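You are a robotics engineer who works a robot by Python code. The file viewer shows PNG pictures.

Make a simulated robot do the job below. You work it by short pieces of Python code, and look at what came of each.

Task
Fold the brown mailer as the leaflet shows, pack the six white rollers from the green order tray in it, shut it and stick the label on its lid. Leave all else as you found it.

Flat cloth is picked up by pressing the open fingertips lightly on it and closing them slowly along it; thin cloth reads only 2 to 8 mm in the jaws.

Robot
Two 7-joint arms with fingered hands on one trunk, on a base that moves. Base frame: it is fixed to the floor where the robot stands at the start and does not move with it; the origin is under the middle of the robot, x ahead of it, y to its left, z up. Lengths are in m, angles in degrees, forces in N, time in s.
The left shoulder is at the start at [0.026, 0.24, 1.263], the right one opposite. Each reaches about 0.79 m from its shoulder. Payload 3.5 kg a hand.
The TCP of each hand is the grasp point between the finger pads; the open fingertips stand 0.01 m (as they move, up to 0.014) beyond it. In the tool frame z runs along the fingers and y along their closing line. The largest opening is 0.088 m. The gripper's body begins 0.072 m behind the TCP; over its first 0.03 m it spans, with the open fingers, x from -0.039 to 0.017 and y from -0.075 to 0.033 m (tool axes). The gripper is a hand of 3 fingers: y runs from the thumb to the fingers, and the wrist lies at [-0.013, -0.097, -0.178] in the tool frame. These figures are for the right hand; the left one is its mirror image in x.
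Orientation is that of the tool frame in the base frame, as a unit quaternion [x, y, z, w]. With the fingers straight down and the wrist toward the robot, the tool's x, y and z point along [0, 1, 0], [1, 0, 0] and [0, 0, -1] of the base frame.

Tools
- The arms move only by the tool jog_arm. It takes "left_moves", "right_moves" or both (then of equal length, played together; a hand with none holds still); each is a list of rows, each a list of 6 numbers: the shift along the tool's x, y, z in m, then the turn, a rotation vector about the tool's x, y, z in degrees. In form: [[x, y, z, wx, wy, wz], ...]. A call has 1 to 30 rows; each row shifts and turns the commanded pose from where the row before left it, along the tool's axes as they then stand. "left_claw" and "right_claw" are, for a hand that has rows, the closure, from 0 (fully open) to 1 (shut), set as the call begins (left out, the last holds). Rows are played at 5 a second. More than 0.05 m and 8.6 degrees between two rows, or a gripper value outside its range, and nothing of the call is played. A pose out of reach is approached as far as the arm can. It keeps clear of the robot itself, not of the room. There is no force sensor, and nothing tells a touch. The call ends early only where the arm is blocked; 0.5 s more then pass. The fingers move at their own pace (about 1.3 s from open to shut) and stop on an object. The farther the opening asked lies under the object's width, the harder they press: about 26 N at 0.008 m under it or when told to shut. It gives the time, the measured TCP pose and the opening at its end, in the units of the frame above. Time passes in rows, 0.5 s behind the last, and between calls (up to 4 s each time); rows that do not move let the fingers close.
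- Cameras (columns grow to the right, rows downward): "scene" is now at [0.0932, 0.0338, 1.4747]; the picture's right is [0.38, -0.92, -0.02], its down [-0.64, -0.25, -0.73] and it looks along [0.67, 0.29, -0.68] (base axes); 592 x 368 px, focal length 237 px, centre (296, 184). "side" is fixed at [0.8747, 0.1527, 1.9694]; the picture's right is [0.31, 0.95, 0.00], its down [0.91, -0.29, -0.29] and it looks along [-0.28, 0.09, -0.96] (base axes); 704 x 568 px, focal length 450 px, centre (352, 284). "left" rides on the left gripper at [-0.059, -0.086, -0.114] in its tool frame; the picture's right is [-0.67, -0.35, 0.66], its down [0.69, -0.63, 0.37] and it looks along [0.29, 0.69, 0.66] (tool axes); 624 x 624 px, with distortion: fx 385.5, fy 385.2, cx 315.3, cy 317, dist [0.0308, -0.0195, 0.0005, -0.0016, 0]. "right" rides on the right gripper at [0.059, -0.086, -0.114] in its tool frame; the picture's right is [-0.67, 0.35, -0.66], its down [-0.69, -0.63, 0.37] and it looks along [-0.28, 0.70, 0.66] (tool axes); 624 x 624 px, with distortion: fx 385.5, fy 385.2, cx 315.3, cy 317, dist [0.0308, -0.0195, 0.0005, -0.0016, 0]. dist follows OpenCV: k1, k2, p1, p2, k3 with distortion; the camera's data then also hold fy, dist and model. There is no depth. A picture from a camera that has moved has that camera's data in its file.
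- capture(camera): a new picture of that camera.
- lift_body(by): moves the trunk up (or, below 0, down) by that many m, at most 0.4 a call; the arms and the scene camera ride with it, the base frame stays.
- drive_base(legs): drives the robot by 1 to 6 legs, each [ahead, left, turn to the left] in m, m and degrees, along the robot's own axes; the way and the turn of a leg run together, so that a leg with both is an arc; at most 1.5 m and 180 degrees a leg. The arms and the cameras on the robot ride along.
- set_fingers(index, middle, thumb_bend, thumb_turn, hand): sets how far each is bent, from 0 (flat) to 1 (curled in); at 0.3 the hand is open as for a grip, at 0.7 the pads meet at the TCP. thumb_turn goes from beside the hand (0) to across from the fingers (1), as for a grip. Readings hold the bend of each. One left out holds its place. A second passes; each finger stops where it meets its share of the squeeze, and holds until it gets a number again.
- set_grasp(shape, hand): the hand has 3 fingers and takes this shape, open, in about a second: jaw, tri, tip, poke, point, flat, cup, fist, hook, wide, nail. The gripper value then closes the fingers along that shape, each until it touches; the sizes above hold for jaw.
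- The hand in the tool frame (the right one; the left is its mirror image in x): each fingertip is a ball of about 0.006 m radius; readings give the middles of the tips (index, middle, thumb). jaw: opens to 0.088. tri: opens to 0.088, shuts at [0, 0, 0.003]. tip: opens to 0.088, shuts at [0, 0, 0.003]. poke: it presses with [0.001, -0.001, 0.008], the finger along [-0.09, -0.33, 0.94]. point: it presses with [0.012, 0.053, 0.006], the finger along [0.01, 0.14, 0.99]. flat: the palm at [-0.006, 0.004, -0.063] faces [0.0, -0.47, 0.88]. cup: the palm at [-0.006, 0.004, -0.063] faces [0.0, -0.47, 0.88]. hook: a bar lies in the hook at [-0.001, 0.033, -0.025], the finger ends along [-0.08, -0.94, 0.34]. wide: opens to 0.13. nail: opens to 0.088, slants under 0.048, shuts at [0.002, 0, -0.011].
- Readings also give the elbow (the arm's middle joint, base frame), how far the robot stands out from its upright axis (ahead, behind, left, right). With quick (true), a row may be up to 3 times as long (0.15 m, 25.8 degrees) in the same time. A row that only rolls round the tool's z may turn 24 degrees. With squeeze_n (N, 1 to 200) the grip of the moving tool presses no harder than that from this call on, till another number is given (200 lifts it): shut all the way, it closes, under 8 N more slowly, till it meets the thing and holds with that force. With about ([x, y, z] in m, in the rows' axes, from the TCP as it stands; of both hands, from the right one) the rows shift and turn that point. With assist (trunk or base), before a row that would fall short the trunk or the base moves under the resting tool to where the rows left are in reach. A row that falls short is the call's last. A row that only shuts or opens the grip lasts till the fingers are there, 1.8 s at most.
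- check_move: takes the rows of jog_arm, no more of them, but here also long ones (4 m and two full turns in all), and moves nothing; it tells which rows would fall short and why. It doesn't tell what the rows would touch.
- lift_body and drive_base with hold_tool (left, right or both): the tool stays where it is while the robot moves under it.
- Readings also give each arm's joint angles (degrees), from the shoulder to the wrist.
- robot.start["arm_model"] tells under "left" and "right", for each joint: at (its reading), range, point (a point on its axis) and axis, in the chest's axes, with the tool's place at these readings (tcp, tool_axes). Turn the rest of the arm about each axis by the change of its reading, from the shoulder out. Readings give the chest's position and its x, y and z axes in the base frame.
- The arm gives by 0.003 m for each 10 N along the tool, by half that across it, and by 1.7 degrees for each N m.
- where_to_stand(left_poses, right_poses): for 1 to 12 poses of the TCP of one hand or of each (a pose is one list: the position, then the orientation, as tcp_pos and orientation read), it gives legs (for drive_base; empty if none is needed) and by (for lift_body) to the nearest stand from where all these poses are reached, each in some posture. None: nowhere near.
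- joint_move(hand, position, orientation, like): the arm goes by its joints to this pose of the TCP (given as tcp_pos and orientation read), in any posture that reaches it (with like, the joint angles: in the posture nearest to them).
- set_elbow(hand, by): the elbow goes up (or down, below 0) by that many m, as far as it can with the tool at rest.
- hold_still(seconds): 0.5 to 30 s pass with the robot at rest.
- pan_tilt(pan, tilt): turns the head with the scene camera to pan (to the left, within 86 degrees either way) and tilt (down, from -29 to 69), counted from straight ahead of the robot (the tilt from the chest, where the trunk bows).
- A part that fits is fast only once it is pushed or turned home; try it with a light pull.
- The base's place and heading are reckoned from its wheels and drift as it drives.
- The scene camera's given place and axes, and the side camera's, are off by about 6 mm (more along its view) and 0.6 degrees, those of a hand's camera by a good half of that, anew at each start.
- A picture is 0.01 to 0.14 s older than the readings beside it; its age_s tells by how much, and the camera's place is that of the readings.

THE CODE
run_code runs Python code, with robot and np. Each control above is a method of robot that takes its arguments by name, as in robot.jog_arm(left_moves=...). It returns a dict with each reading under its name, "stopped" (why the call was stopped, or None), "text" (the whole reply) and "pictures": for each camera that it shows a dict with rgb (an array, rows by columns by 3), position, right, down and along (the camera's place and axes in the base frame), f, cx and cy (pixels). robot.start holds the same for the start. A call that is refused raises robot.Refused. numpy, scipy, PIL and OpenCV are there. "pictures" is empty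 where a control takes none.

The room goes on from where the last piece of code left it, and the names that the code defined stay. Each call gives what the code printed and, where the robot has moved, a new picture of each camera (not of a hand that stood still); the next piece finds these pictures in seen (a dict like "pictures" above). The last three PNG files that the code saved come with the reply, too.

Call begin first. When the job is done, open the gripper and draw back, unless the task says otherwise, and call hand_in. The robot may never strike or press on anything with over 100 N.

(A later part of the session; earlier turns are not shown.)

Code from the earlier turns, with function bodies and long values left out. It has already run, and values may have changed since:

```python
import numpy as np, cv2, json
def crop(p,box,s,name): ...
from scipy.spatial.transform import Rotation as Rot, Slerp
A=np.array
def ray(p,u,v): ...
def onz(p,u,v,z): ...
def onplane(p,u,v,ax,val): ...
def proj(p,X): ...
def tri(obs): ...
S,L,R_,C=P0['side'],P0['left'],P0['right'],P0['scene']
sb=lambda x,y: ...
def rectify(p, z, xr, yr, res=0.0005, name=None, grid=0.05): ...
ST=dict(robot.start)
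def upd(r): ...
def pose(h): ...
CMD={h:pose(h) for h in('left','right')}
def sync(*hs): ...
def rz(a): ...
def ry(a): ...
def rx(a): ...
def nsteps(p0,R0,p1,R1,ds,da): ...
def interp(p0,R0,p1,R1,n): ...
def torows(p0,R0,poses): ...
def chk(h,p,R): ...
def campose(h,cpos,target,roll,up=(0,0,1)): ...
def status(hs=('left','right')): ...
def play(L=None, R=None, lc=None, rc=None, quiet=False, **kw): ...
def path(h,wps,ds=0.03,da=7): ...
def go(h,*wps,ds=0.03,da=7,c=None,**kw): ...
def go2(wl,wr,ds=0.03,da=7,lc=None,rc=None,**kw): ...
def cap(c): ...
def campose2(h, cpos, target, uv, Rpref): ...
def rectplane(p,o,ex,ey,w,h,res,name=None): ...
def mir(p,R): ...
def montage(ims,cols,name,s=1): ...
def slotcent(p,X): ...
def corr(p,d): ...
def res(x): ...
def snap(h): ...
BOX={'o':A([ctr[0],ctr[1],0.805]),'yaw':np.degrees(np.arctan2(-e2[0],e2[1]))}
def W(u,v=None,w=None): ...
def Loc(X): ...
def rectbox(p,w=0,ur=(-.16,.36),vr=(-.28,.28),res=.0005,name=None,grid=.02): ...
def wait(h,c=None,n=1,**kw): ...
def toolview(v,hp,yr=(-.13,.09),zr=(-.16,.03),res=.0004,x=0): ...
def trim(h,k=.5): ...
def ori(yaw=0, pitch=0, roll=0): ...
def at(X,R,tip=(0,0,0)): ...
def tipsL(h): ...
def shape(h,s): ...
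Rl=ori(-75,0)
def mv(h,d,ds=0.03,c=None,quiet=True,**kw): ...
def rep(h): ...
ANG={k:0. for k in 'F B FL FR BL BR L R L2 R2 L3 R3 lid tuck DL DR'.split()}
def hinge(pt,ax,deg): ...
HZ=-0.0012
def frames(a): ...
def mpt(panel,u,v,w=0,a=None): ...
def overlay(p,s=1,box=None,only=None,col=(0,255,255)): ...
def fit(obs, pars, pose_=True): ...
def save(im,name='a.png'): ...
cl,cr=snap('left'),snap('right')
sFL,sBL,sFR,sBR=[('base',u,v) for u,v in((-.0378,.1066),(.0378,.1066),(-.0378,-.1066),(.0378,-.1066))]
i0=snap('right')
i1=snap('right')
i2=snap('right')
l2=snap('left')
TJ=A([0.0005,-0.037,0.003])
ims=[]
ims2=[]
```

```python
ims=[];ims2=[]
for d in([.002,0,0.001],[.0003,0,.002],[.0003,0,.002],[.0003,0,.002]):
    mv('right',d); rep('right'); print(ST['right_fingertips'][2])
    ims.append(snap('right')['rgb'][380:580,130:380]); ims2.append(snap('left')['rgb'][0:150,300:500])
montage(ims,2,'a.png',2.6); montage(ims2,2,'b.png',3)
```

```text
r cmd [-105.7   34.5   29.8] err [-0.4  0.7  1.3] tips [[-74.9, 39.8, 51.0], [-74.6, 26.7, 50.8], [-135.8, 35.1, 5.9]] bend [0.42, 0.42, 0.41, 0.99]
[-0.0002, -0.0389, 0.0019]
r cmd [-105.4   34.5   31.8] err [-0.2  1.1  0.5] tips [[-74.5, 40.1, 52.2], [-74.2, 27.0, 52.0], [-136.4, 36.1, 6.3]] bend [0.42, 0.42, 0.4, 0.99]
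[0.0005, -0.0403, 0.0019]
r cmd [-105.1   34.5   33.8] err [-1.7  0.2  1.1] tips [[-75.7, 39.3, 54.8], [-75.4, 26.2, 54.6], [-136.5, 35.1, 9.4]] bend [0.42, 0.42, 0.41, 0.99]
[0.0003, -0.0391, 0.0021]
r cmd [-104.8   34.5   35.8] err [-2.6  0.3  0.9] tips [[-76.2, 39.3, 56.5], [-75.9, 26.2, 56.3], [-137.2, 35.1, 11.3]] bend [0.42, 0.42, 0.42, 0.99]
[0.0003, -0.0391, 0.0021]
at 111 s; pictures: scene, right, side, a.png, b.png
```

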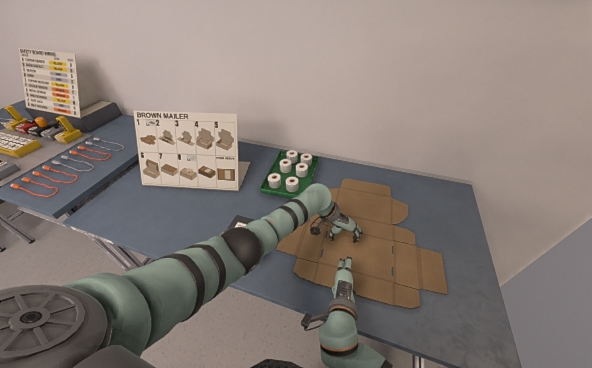

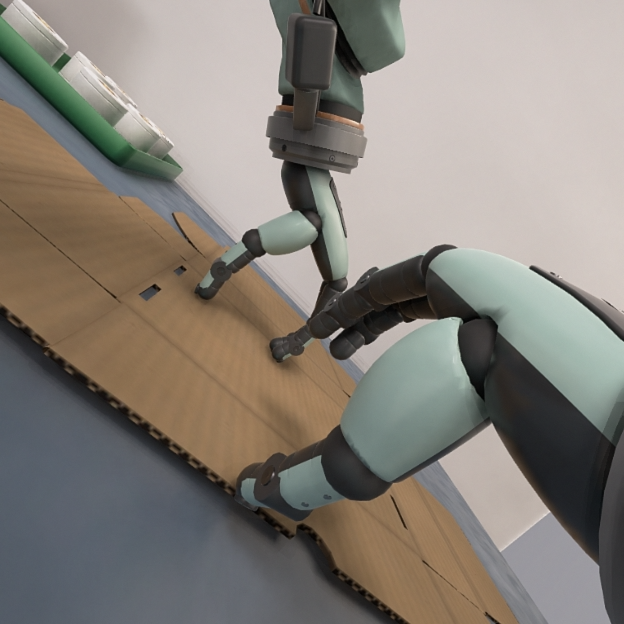

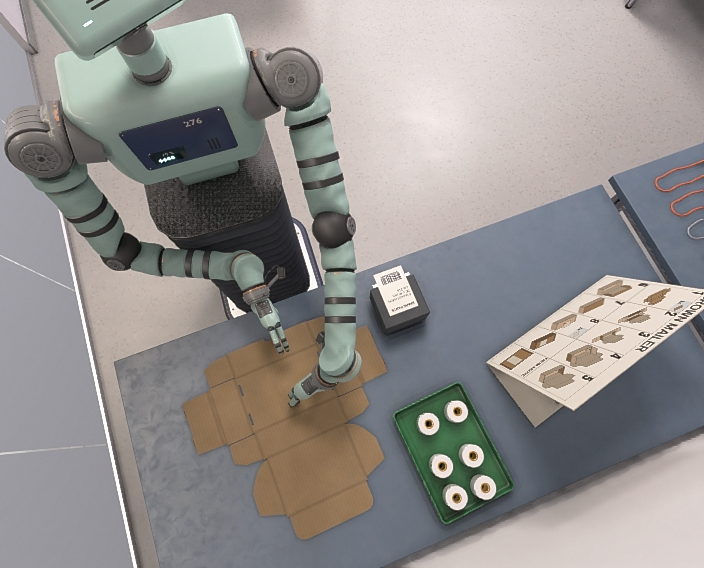

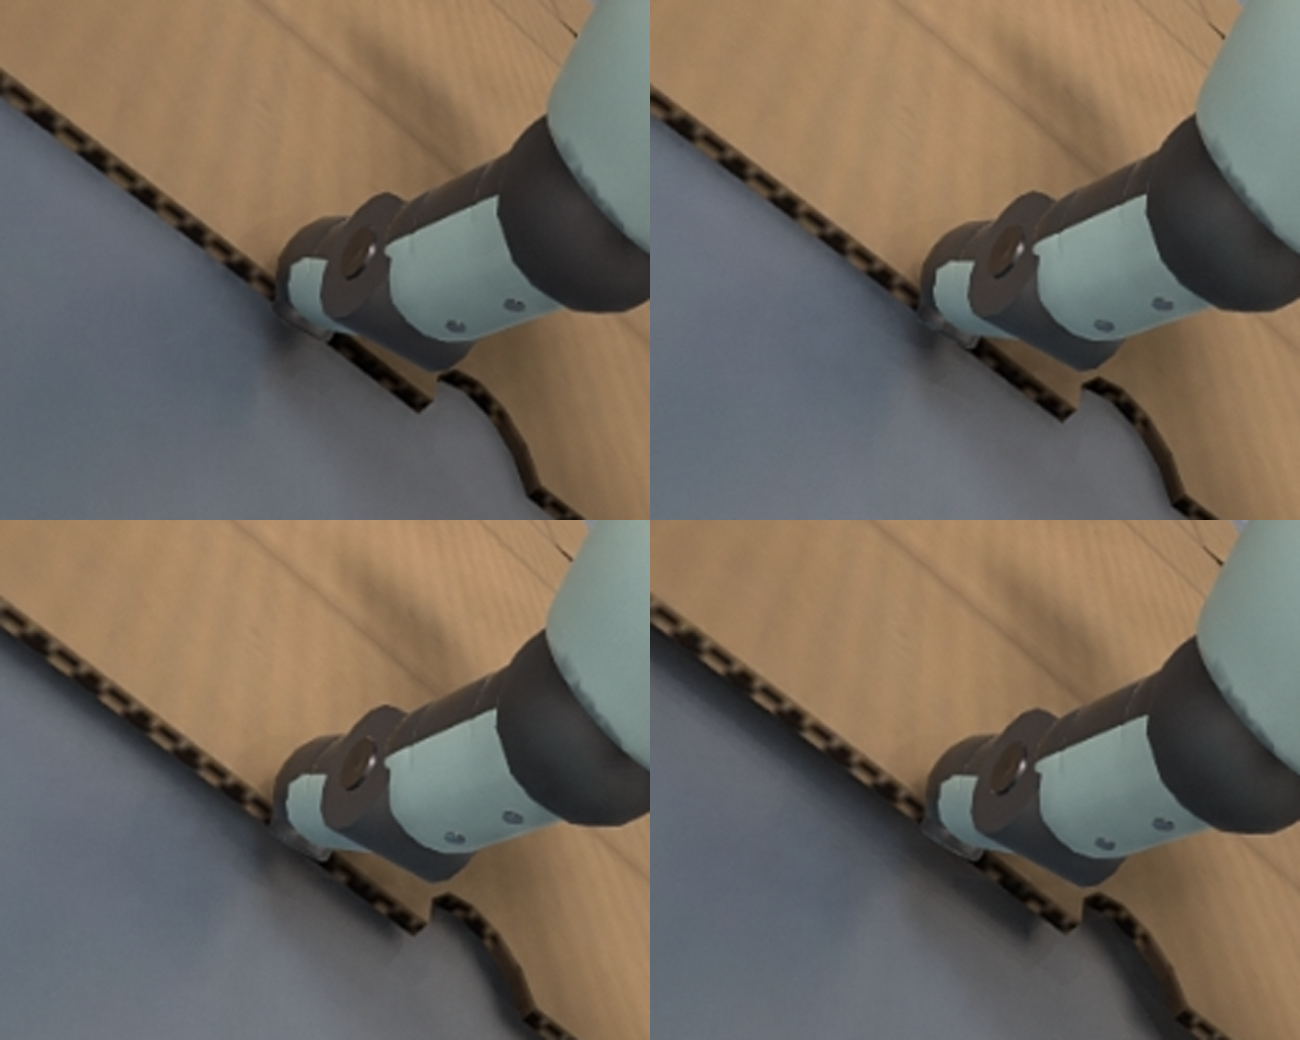

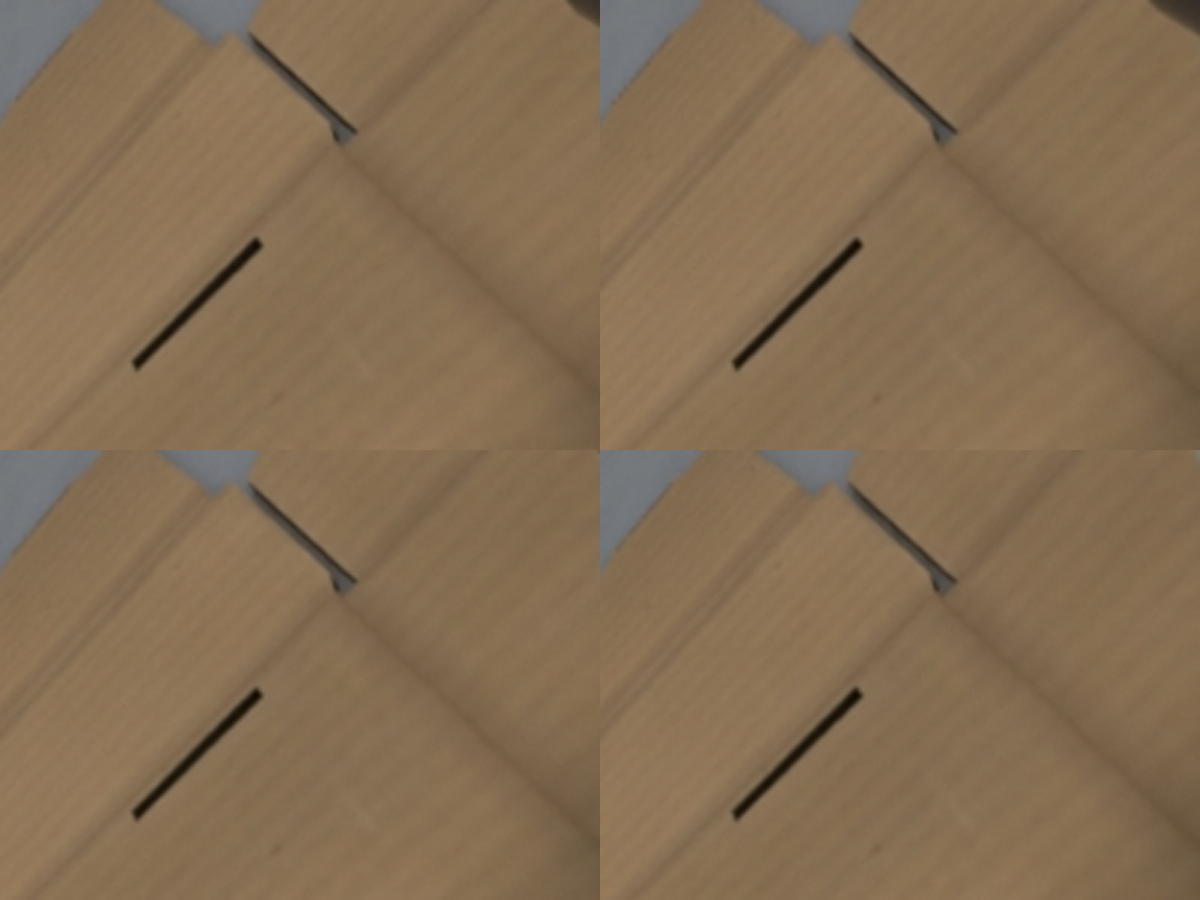

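```python
def arc(h,pt,axis,deg,tip,turn=0.,step=3.,dr=0.):
    # carry tool point tip round the local axis through pt; the tool turns by turn*deg
    p0,R0=CMD[h]; c=W(pt); ax=rz(BOX['yaw']).apply(axis); x0=p0+R0.apply(tip)-c; al=ax*(x0@ax); rad=x0-al; r=np.linalg.norm(rad)
    n=max(1,int(np.ceil(abs(deg)/step))); out=[]
    for i in range(1,n+1):
        a=np.radians(deg)*i/n; R=Rot.from_rotvec(ax*a*turn)*R0
        out.append((c+al+Rot.from_rotvec(ax*a).apply(rad)*(r+dr*i/n)/r-R.apply(tip),R))
    return out
def run(h,s,c=None,**kw): return play(L=s,lc=c,**kw) if h=='left' else play(R=s,rc=c,**kw)
NJ=TJ+ori(0,38).inv().apply([0,0,-.008])
ims=[]
for k in range(3):
    run('right',arc('right',[-.071,0,HZ],[0,1,0],15,NJ,turn=.4,dr=-.0003),quiet=True); rep('right'); ims.append(snap('right')['rgb'])
montage(ims,3,'a.png',.8)
```

```text
r cmd [-98.1  34.5  48.4] err [-1.7  1.8  0.7] tips [[-66.9, 41.0, 65.8], [-66.6, 27.9, 65.6], [-129.9, 35.9, 26.4]] bend [0.42, 0.42, 0.42, 0.99]
r cmd [-87.9  34.5  59.1] err [-1.   1.9  0.8] tips [[-54.3, 41.0, 73.1], [-54.1, 27.9, 72.9], [-121.1, 36.1, 40.5]] bend [0.42, 0.42, 0.42, 0.99]
r cmd [-74.6  34.5  67.2] err [-0.  0.  1.] tips [[-38.9, 39.1, 77.6], [-38.8, 26.0, 77.4], [-108.8, 34.1, 52.3]] bend [0.42, 0.42, 0.42, 0.99]
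at 116 s; pictures: scene, right, side, a.png
```

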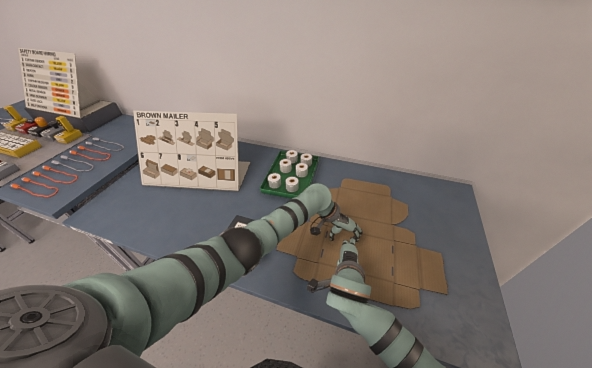

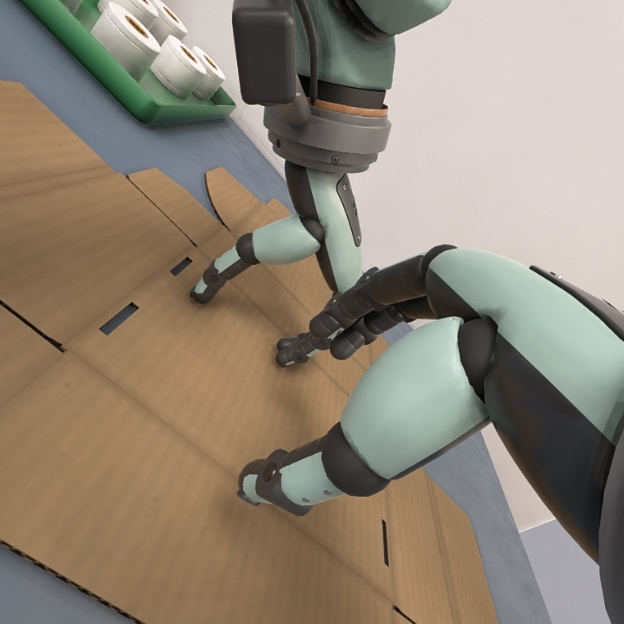

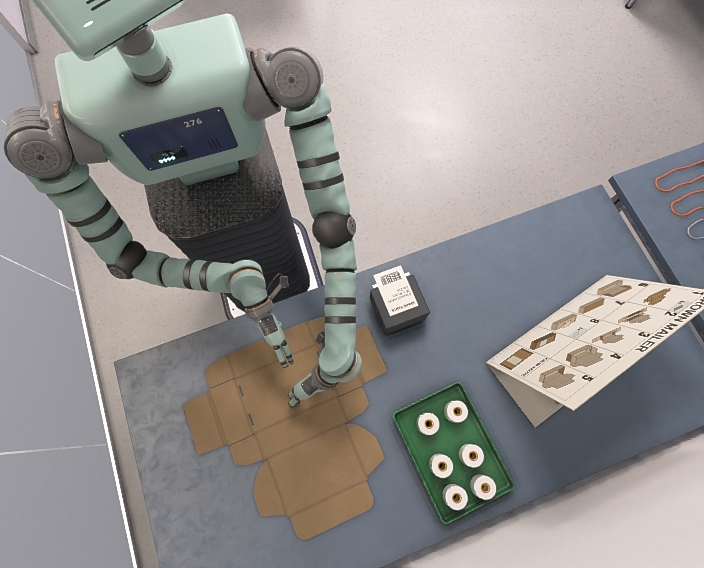

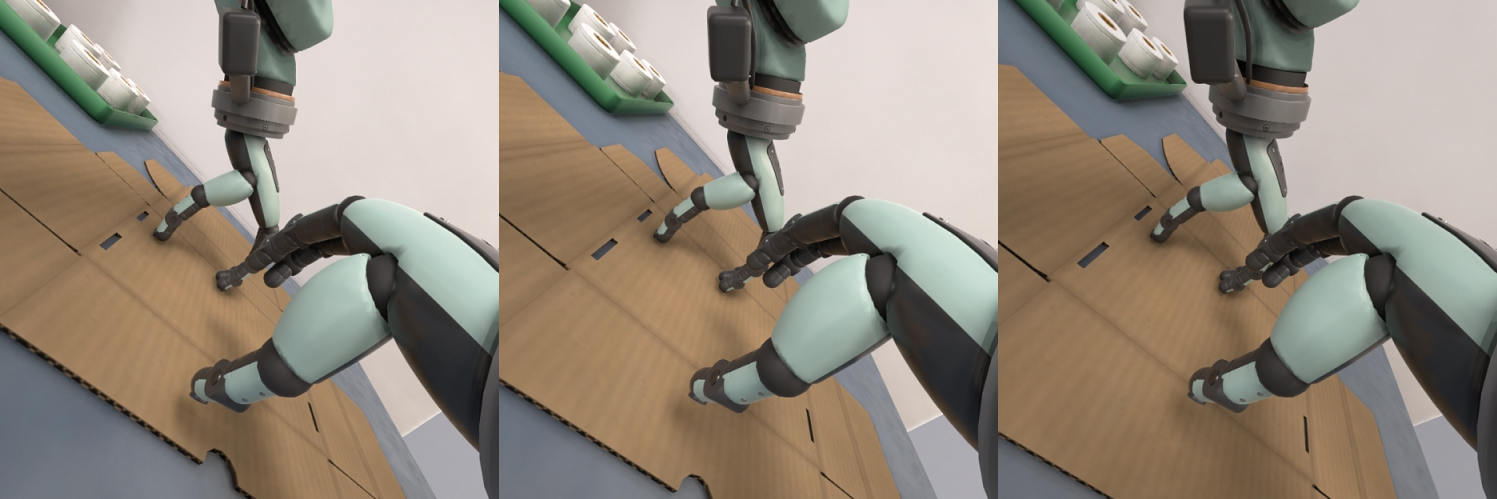

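```python
print('right wall foot',onz(S,68,270,0),onz(S,135,560,0))
go('right',at([-0.11,-0.02,0.09],ori(0,10)),at([-0.03,-0.15,0.14],ori(0,0))); trim('right')
mv('left',[0,0,.003]); rep('left')
c0=snap('left')
def carry(h,o1,yaw1,ds=.012):
    p0,R0=CMD[h]; l=Loc(p0); dy=yaw1-BOX['yaw']; o1=A([o1[0],o1[1],BOX['o'][2]])
    return (o1+rz(yaw1).apply(l),rz(dy)*R0),o1
t,o1=carry('left',[0.564,-0.03],3.0)
go('left',t,ds=.01); BOX['o']=o1; BOX['yaw']=3.0; rep('left')
cl,cr=snap('left'),snap('right')
montage([overlay(cl,1.2),overlay(cr,1.2)],2,'a.png')
```

```text
right wall foot [-0.1683 -0.8905  0.    ] [ 1.1006 -0.7978  0.    ]
right p [ 0.7238 -0.1338  0.9449] err mm [0.6 0.6 2.4] rot [-0.  -0.   0.2] w 0.0616 J [32.7, 22.7, -27.6, 100.1, 46.1, -98.9, 63.9]
l cmd [30.2 47.9  8.3] err [0.4 0.2 1.8] tips [[33.4, 13.2, 7.5], [46.8, 15.0, 7.4], [22.4, 84.4, 7.0]] bend [0.43, 0.43, 0.42, 0.99]
left p [0.5917 0.0203 0.8126] err mm [0.1 0.9 1.8] rot [-0.4 -0.7  0.2] w 0.0608 J [20.0, 15.7, -35.8, 91.6, 65.9, -76.2, -16.2]
l cmd [30.2 47.9  8.3] err [0.1 0.9 1.8] tips [[32.7, 12.5, 6.5], [46.4, 13.8, 5.9], [21.9, 85.2, 7.9]] bend [0.43, 0.42, 0.42, 0.99]
at 122 s; pictures: scene, right, left, side, a.png
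```

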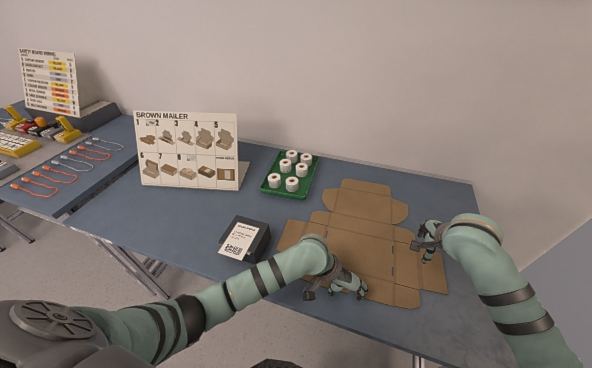

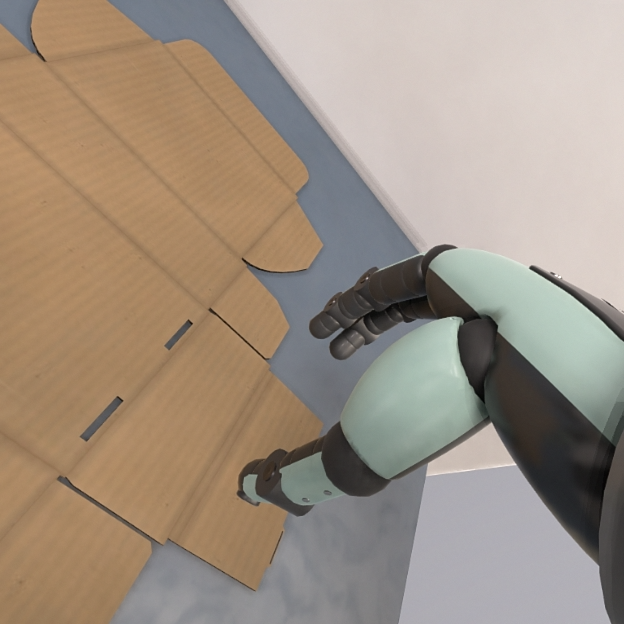

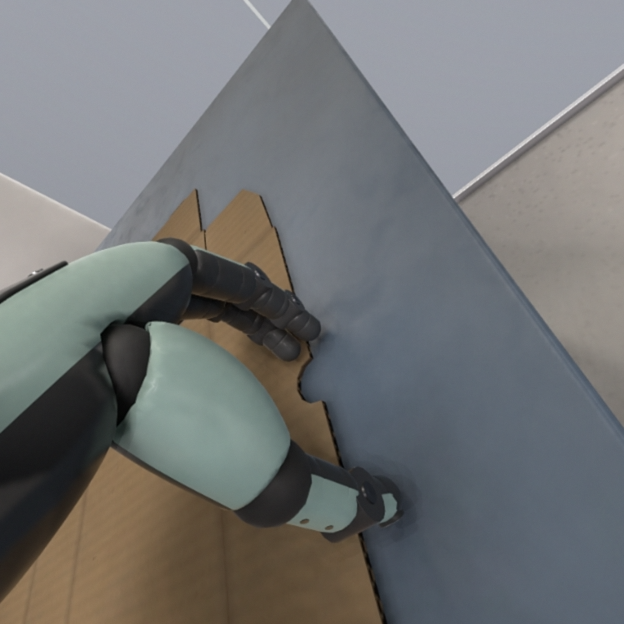

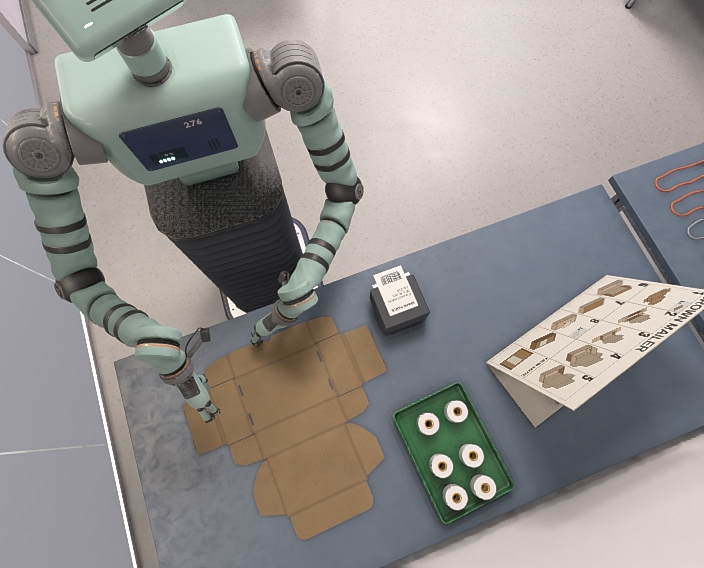

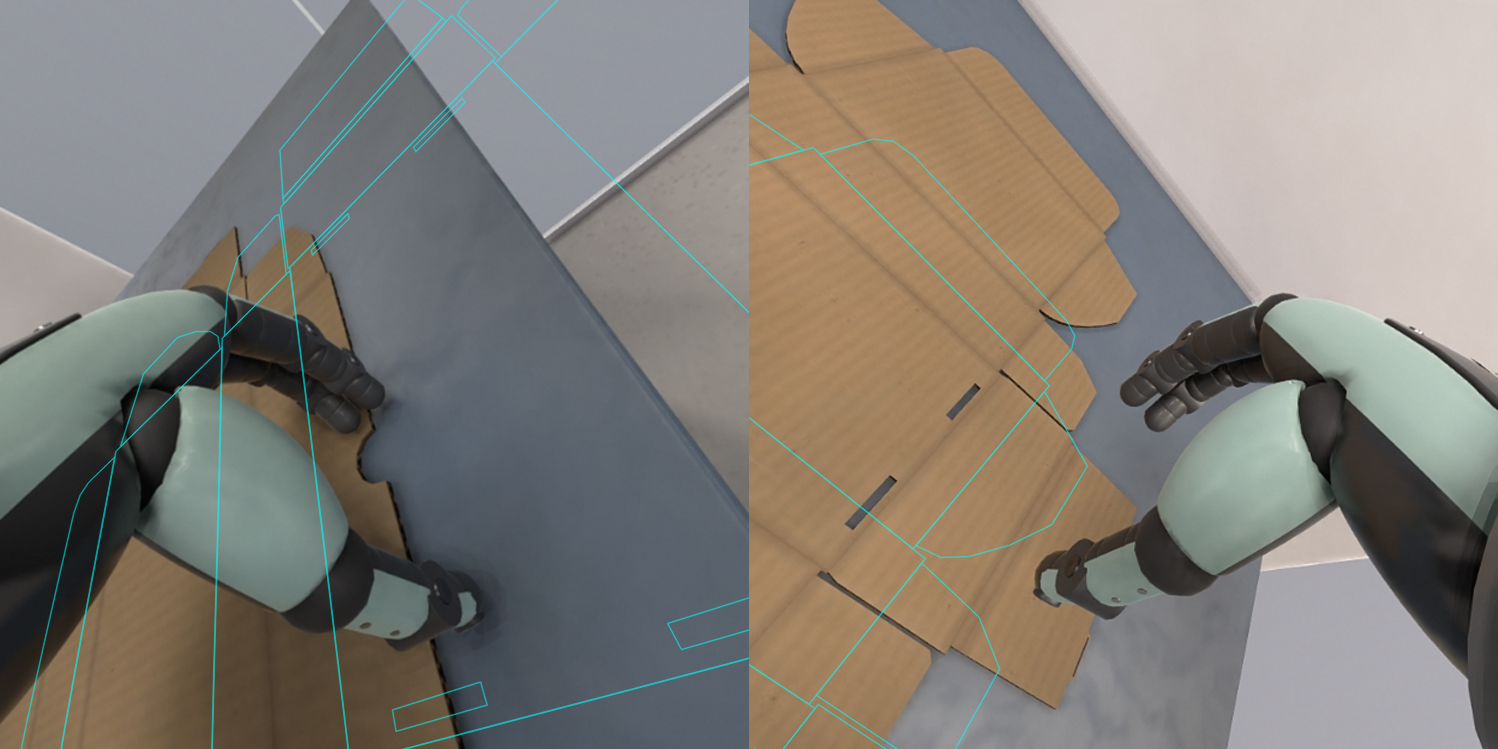

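```python
mv('left',[0,0,.03]); wait('left',0,2)
BOX['o']=A([0.7382,0.0179,0.8025]); BOX['yaw']=5.69
go('left',at([0.03,0.03,0.035],Rl)); trim('left')
cl=snap('left')
def slotobs(c):
    o=[]
    for m in(sFL,sBL,sFR,sBR):
        X=W(mpt(*m)); d=X-c['position']
        if d@c['along']<.6*np.linalg.norm(d): continue
        px=slotcent(c,X)
        if px is not None: o.append((c,m,px))
    return o
ob=slotobs(cl)+slotobs(cr); print(len(ob)); fit(ob,[])
go('left',at([0.03,0.03,0.012],Rl),ds=.01,quiet=True); rep('left')
for i in range(4): mv('left',[0,0,-.002]); rep('left')
a=snap('left'); mv('left',[-.02,0,0],ds=.005); rep('left'); b=snap('left')
montage([overlay(a),overlay(b)],2,'a.png')
```

```text
left p [0.7669 0.0526 0.8365] err mm [ 1.8  1.9 -1. ] rot [ 0.  -0.1 -0.3] w 0.0871 J [49.9, 9.6, -25.5, 42.0, 81.5, -71.0, -41.6]
4
box [0.7386 0.0162 0.8025] 5.49 {} res [ 0.7  0.6  1.9  0.3  1.  -0.5  0.5  0.3]
l cmd [30. 30. 12.] err [ 0.7 -0.5 -0.4] tips [[35.9, -18.8, 8.2], [50.5, -16.3, 8.1], [19.8, 78.1, 10.5]] bend [0.31, 0.3, 0.33, 0.97]
l cmd [30. 30. 10.] err [-0.1  0.3  0.7] tips [[35.0, -18.0, 7.3], [49.6, -15.5, 7.2], [19.0, 78.9, 9.6]] bend [0.31, 0.3, 0.33, 0.97]
l cmd [30. 30.  8.] err [-0.3  0.2  2.3] tips [[34.9, -18.1, 7.0], [50.2, -15.2, 7.1], [18.9, 78.8, 9.1]] bend [0.31, 0.31, 0.33, 0.97]
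l cmd [30. 30.  6.] err [0.2 0.6 2.7] tips [[35.5, -17.8, 5.8], [50.0, -15.5, 6.1], [19.3, 79.2, 7.0]] bend [0.31, 0.31, 0.3, 0.97]
l cmd [30. 30.  4.] err [0.2 0.1 4.2] tips [[35.5, -18.3, 5.5], [50.1, -16.0, 5.8], [19.3, 78.6, 6.3]] bend [0.31, 0.31, 0.3, 0.97]
l cmd [10. 30.  4.] err [ 0.5 -2.   5.1] tips [[15.9, -20.4, 6.4], [32.0, -23.6, 6.6], [-0.5, 76.5, 7.2]] bend [0.31, 0.27, 0.34, 0.97]
at 130 s; pictures: scene, left, side, a.png
```

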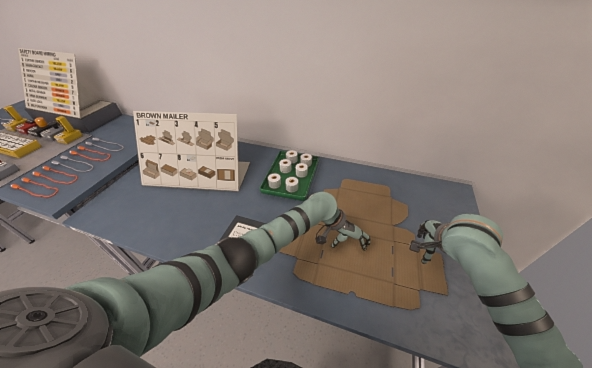

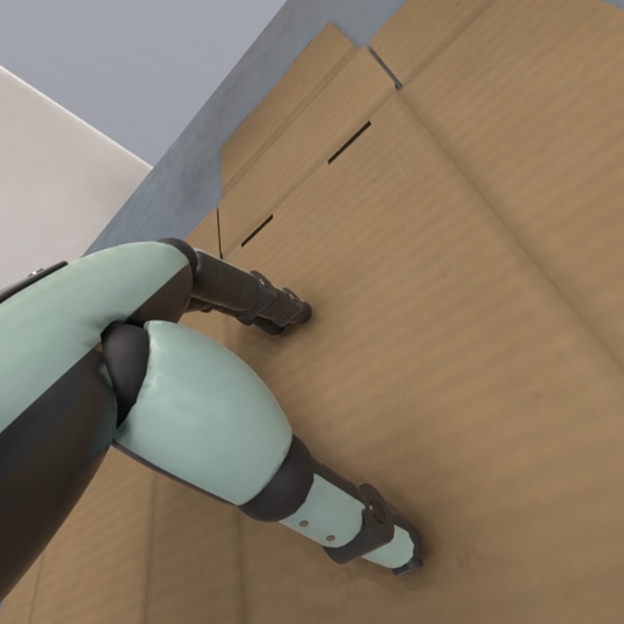

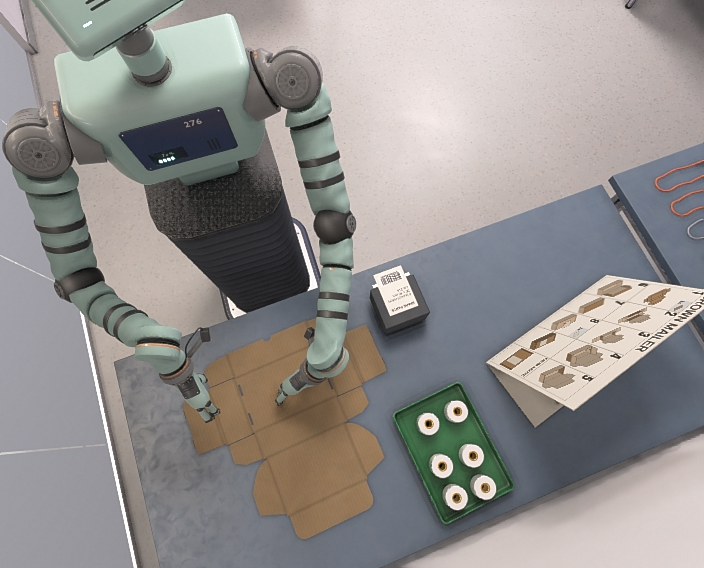

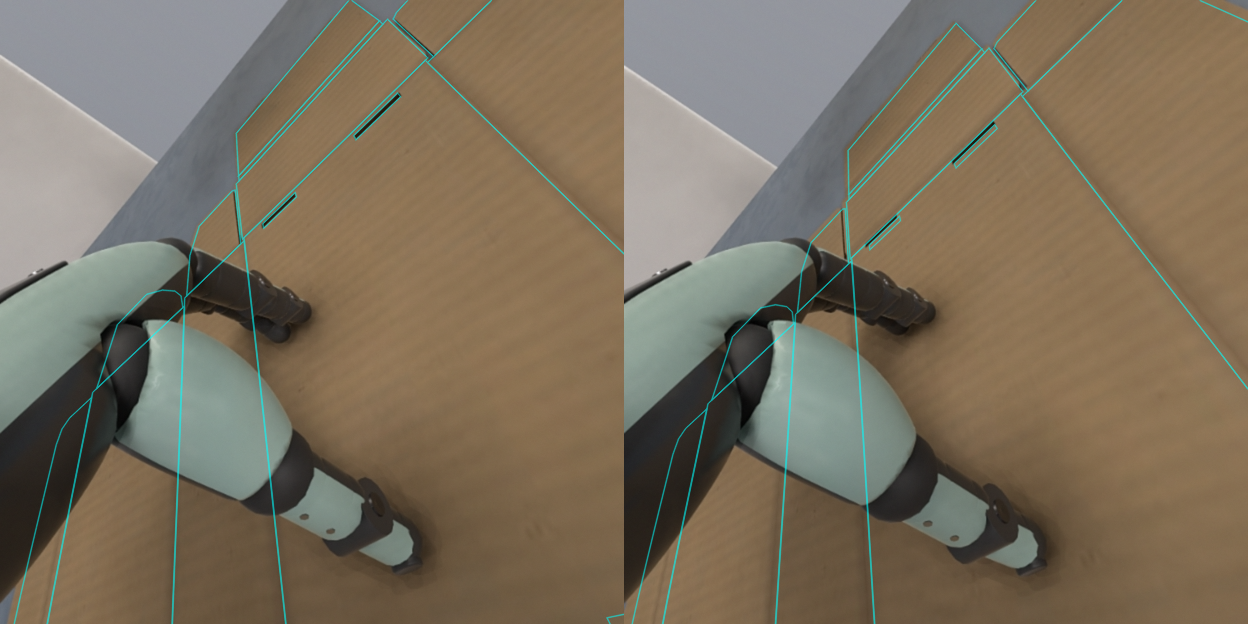

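```python
mv('left',[0,0,.04]); shape('left','poke'); shape('right','poke')
PK={'right':A([0.002,-0.0005,0.0015]),'left':A([-0.002,-0.0005,0.0015])}
Rp=ori(0,20)
go2([at([0.088,0.186,0.03],Rp,PK['left'])],[at([0.088,-0.186,0.03],Rp,PK['right'])]); trim('left'); trim('right')
go2([at([0.088,0.186,0.008],Rp,PK['left'])],[at([0.088,-0.186,0.008],Rp,PK['right'])],ds=.008,quiet=True); trim('left',.3); trim('right',.3); rep('left'); rep('right')
print(ST['left_fingertips'],ST['right_fingertips'])
cl,cr=snap('left'),snap('right')
montage([overlay(cl,1.2),overlay(cr,1.2)],2,'a.png')
```

```text
left p [0.8073 0.212  0.8344] err mm [-0.8  0.3  0.3] rot [-0.1 -0.2  0.1] w 0.0001 J [23.6, 9.3, -10.4, 71.9, -1.9, -44.0, 43.8]
right p [ 0.8423 -0.1632  0.833 ] err mm [-1.8 -0.6 -1.1] rot [-0.1  0.4 -0.1] w 0.0001 J [37.8, 19.2, -34.7, 58.2, 8.6, -35.3, 53.8]
l cmd [ 87.5 187.9   9.9] err [-1.1 -0.2  0.9] tips [[87.2, 185.9, 8.2], [69.4, 196.7, 46.2], [71.1, 182.1, 42.6]] bend [0.71, 0.93, 1.0, 1.0]
r cmd [  87.8 -188.     9.5] err [-0.5 -0.1 -0.1] tips [[89.3, -186.8, 6.5], [71.0, -196.3, 45.7], [72.8, -183.9, 39.9]] bend [0.71, 0.93, 1.0, 1.0]
[[-0.0018, -0.0001, 0.0027], [0.0089, -0.0037, -0.0391], [-0.0057, -0.0034, -0.0351]] [[0.0013, 0.0009, 0.0034], [-0.0081, -0.0029, -0.0397], [0.0042, -0.0032, -0.0336]]
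at 139 s; pictures: scene, right, left, side, a.png
```

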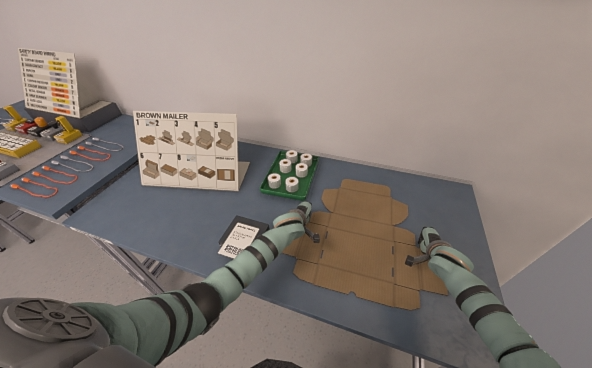

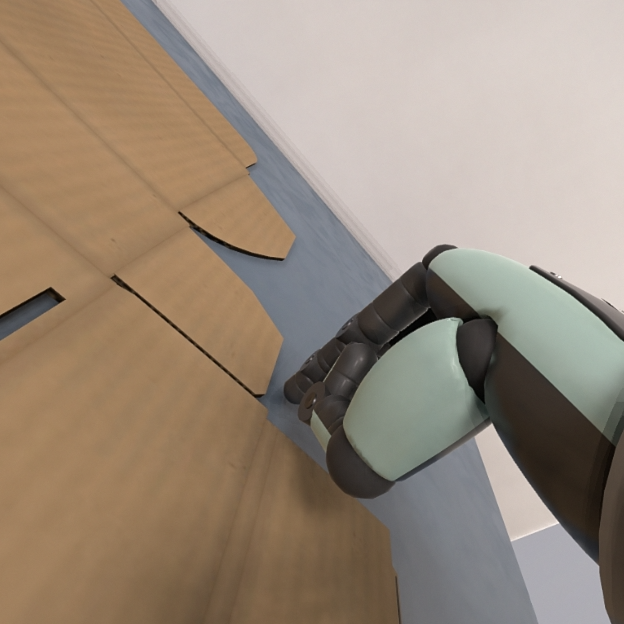

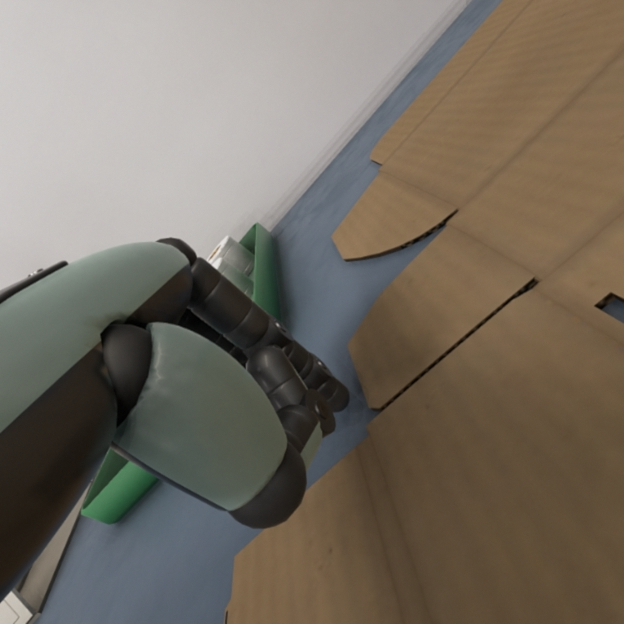

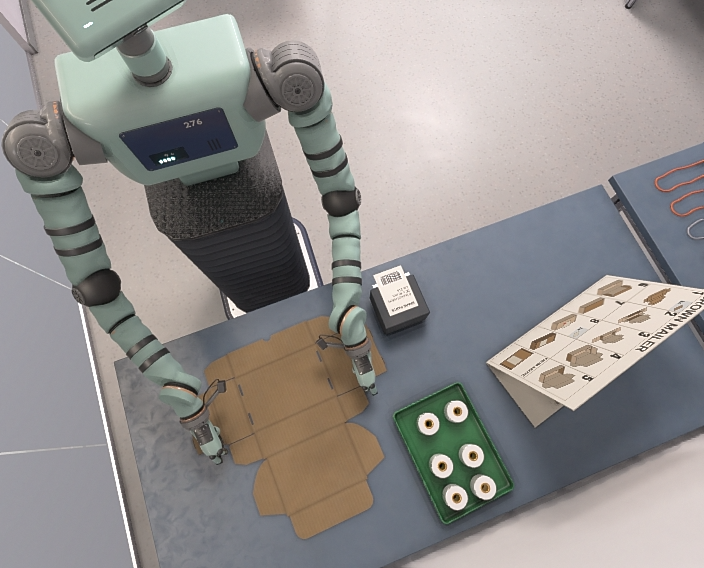

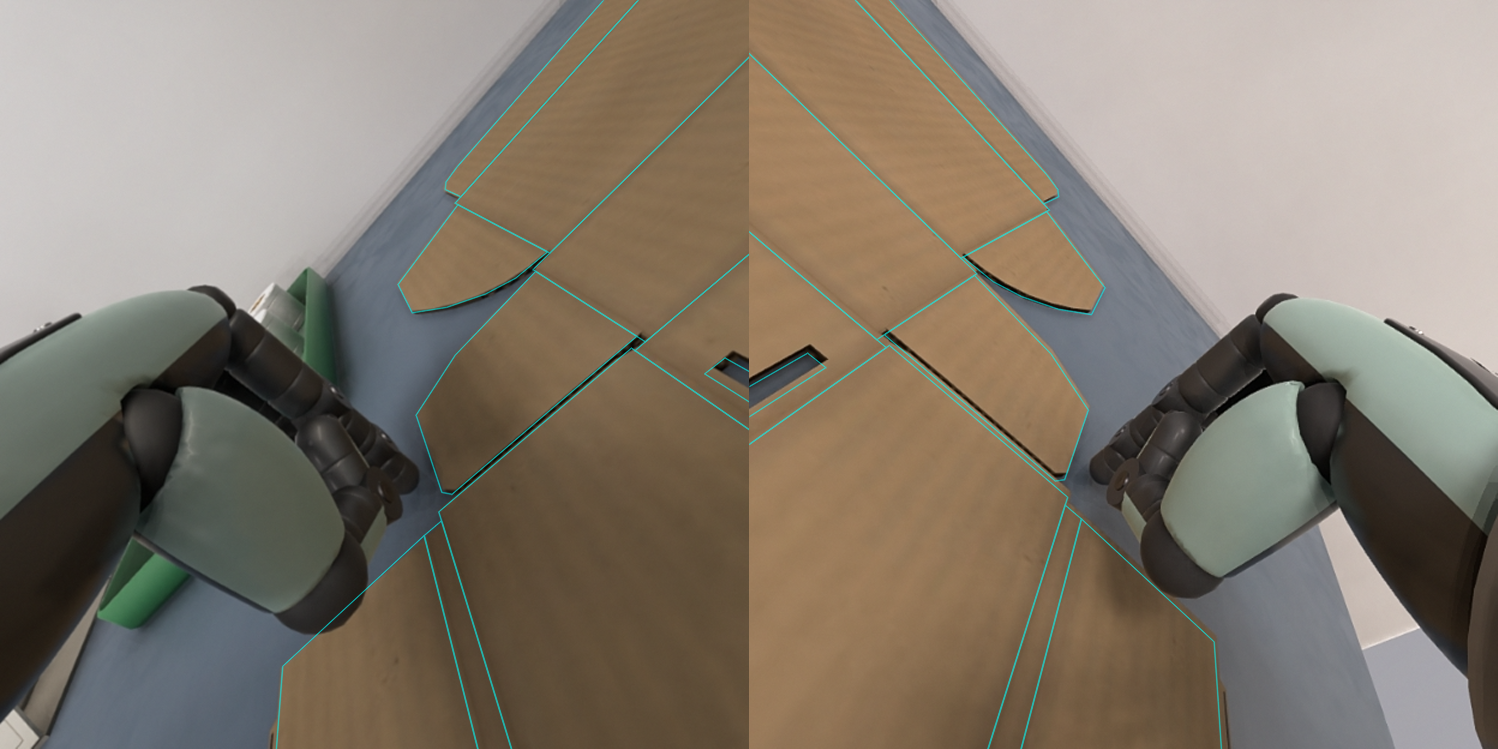

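```python
PK={'right':A([0.0018,0,0.0025]),'left':A([-0.0018,0,0.0025])}
def both(X,R=None,tip=PK): return [at([X[0],X[1],X[2]],R,tip['left'])],[at([X[0],-X[1],X[2]],R,tip['right'])]
go2(*both([0.088,0.186,0.003],Rp),ds=.004,quiet=True); rep('left'); rep('right')
go2(*both([0.077,0.183,0.003],Rp),ds=.004,quiet=True); rep('left'); rep('right')
def drag(o1,yaw1,ds=.008):
    tl,o=carry('left',o1,yaw1); tr,o=carry('right',o1,yaw1); go2([tl],[tr],ds=ds,quiet=True); BOX['o']=o; BOX['yaw']=yaw1; rep('left'); rep('right')
drag([0.69,0.0],4.5)
cl,cr=snap('left'),snap('right')
montage([overlay(cl,1.2),overlay(cr,1.2)],2,'a.png')
```

```text
l cmd [ 87.1 187.8   5.3] err [-1.2 -1.9  0.7] tips [[86.7, 184.1, 3.4], [68.9, 194.9, 41.4], [70.6, 180.2, 37.8]] bend [0.71, 0.93, 1.0, 1.0]
r cmd [  87.1 -187.8    5.3] err [ 0.6 -0.   0.5] tips [[89.7, -186.5, 2.9], [71.5, -196.0, 42.1], [73.2, -183.7, 36.3]] bend [0.71, 0.93, 1.0, 1.0]
l cmd [ 76.1 184.8   5.3] err [-0.8  0.8  0.3] tips [[76.2, 183.8, 3.0], [58.5, 194.3, 41.1], [60.1, 179.7, 37.4]] bend [0.71, 0.93, 1.0, 1.0]
r cmd [  76.1 -184.8    5.3] err [ 0.3 -0.4  0.8] tips [[78.4, -183.9, 3.2], [60.2, -193.4, 42.4], [61.9, -181.1, 36.6]] bend [0.71, 0.93, 1.0, 1.0]
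l cmd [ 76.1 184.8   5.3] err [-0.7 -2.   0.2] tips [[77.3, 180.4, 3.1], [58.5, 191.6, 41.0], [60.2, 177.0, 37.3]] bend [0.71, 0.93, 1.0, 1.0]
r cmd [  76.1 -184.8    5.3] err [0.9 0.5 0.2] tips [[79.1, -182.8, 2.6], [60.8, -192.6, 41.8], [62.6, -180.3, 36.0]] bend [0.71, 0.93, 1.0, 1.0]
at 143 s; pictures: scene, right, left, side, a.png
```

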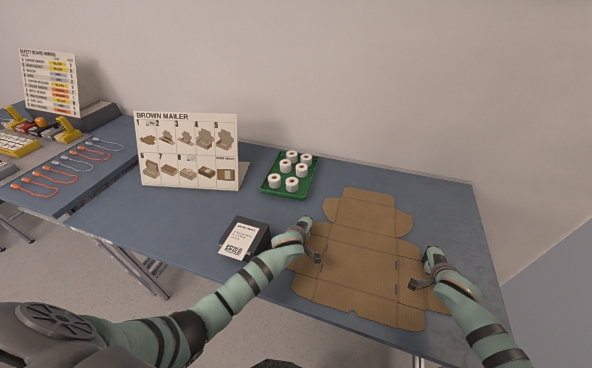

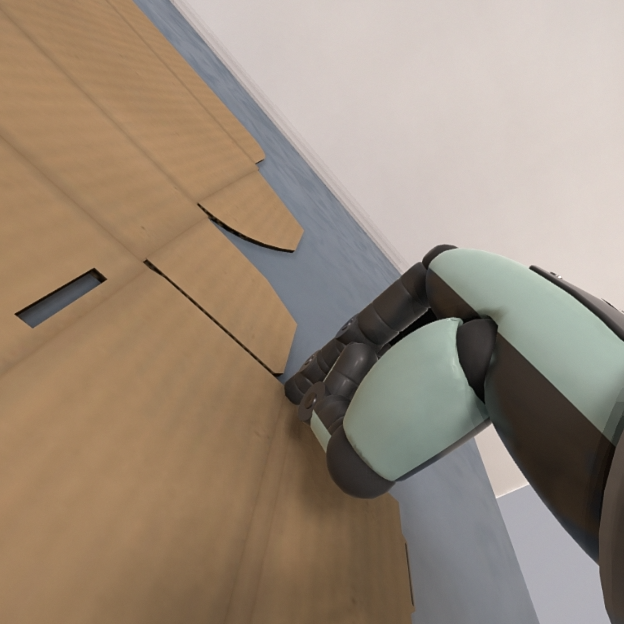

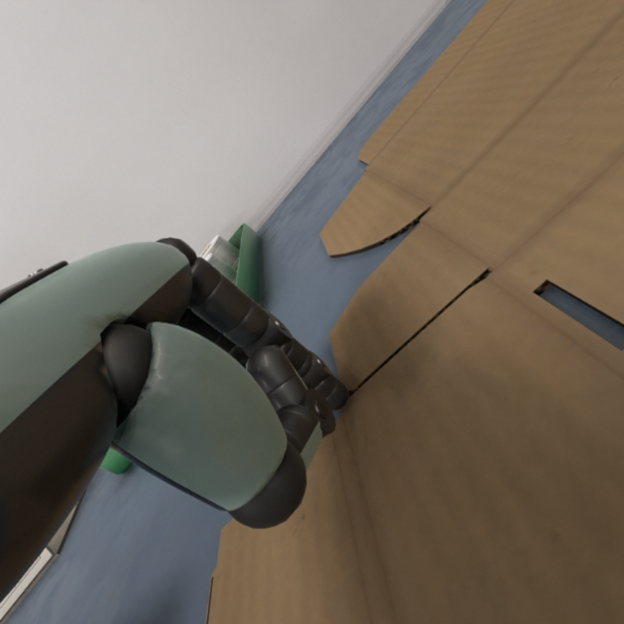

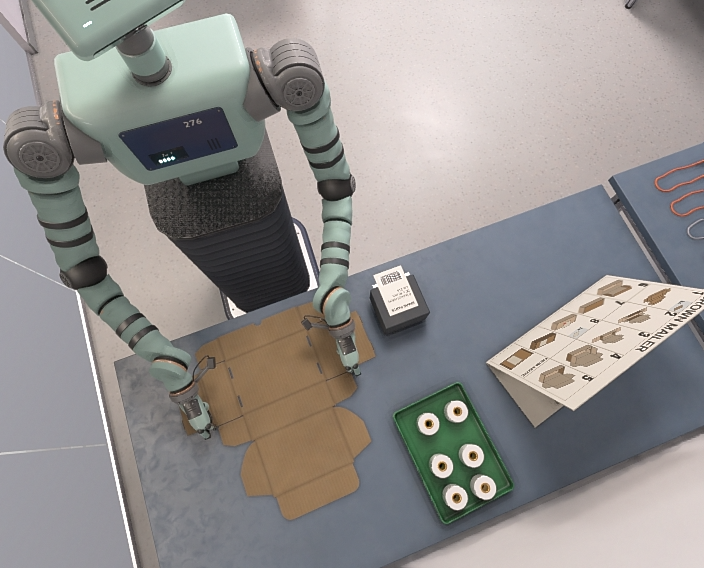

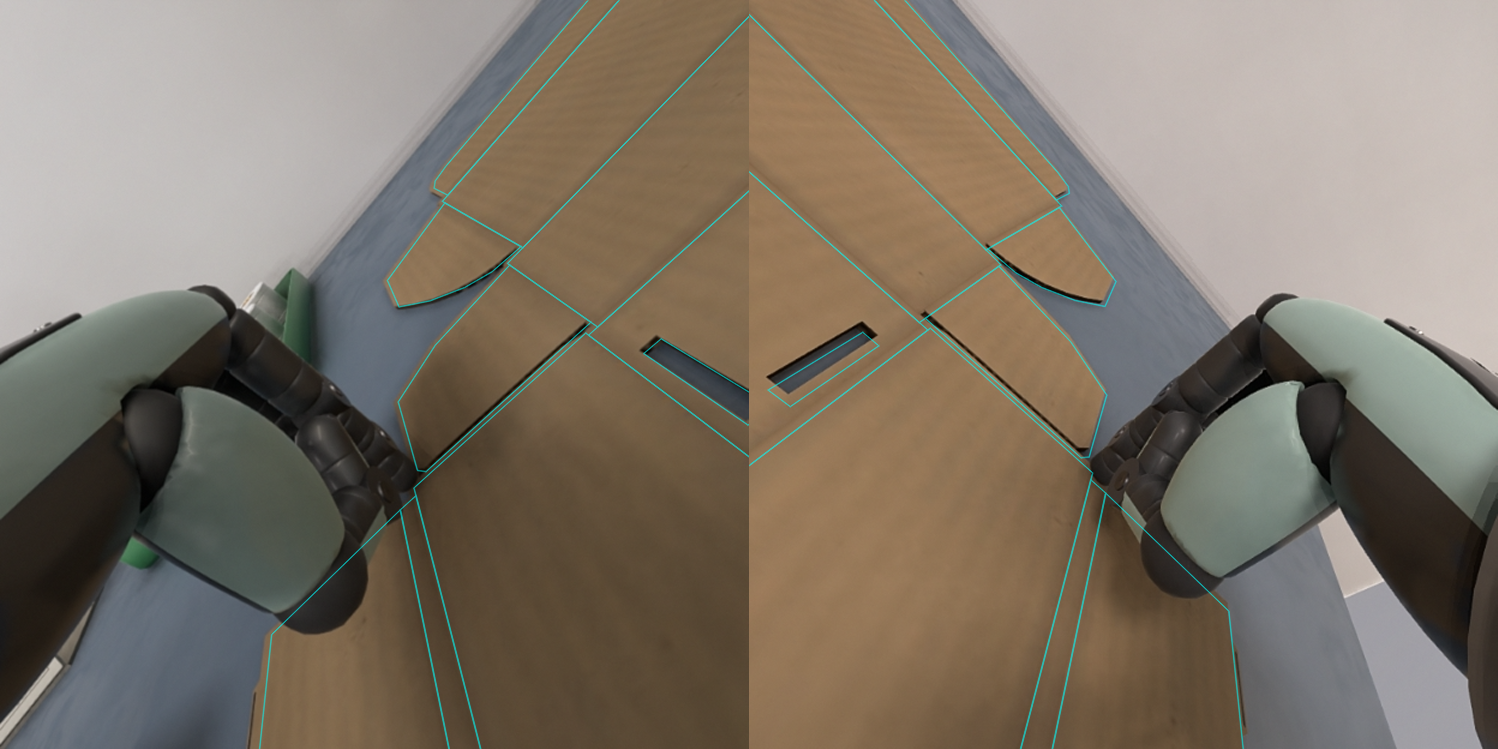

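```python
drag([0.563,-0.05],3.0)
go2(*both([0.084,0.187,0.005],Rp),quiet=True)
go2(*both([0.084,0.187,0.14],Rp))
go2(*both([0.10,0.16,0.16],ori(0,0)))
a=snap('left');b=snap('right'); ob=slotobs(a)+slotobs(b); print(len(ob))
r=upd(robot.drive_base(legs=[[-0.14,-0.04,0]])); print(r['robot x, y, heading'],r['stopped']); sync()
cl,cr=snap('left'),snap('right'); ob=slotobs(cl)+slotobs(cr); print(len(ob)); 
if len(ob)>=3: fit(ob,[])
montage([overlay(cl,1.2),overlay(cr,1.2)],2,'a.png')
```

```text
l cmd [ 76.1 184.8   5.3] err [-0.8 -0.5  0.5] tips [[76.2, 183.1, 4.1], [58.4, 193.1, 41.3], [60.1, 178.5, 37.6]] bend [0.71, 0.93, 1.0, 1.0]
r cmd [  76.1 -184.8    5.3] err [0.2 0.3 0.7] tips [[75.9, -182.9, 3.8], [60.0, -192.5, 42.3], [61.8, -180.3, 36.5]] bend [0.71, 0.93, 1.0, 1.0]
left p [0.6357 0.141  0.9433] err mm [-0.4 -1.8 -1.5] rot [ 0.1  0.  -0.1] w 0.0001 J [4.5, 13.0, -28.6, 123.8, 3.7, -87.7, 63.8]
right p [ 0.6565 -0.2335  0.9443] err mm [ 0.5  0.7 -0.5] rot [-0.3  0.1 -0.3] w 0.0001 J [6.8, 42.4, -24.2, 123.4, 24.1, -68.5, 61.9]
left p [0.6542 0.1149 0.9648] err mm [-0.2 -1.9 -0.2] rot [0.1 0.2 0.2] w 0.0001 J [20.3, 5.2, -20.2, 116.0, 34.9, -121.0, 69.2]
right p [ 0.6711 -0.2064  0.966 ] err mm [-0.2 -0.1  1. ] rot [ 0.1 -0.2 -0.1] w 0.0001 J [24.1, 36.9, -24.2, 117.1, 55.3, -103.5, 71.0]
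0
[0.0653, -0.0407, 0.2] None
4
box [ 0.5615 -0.0491  0.8025] 3.08 {} res [-1.8  1.3 -0.4  1.1  0.9  1.1  1.3  1. ]
at 153 s; pictures: scene, right, left, side, a.png
```

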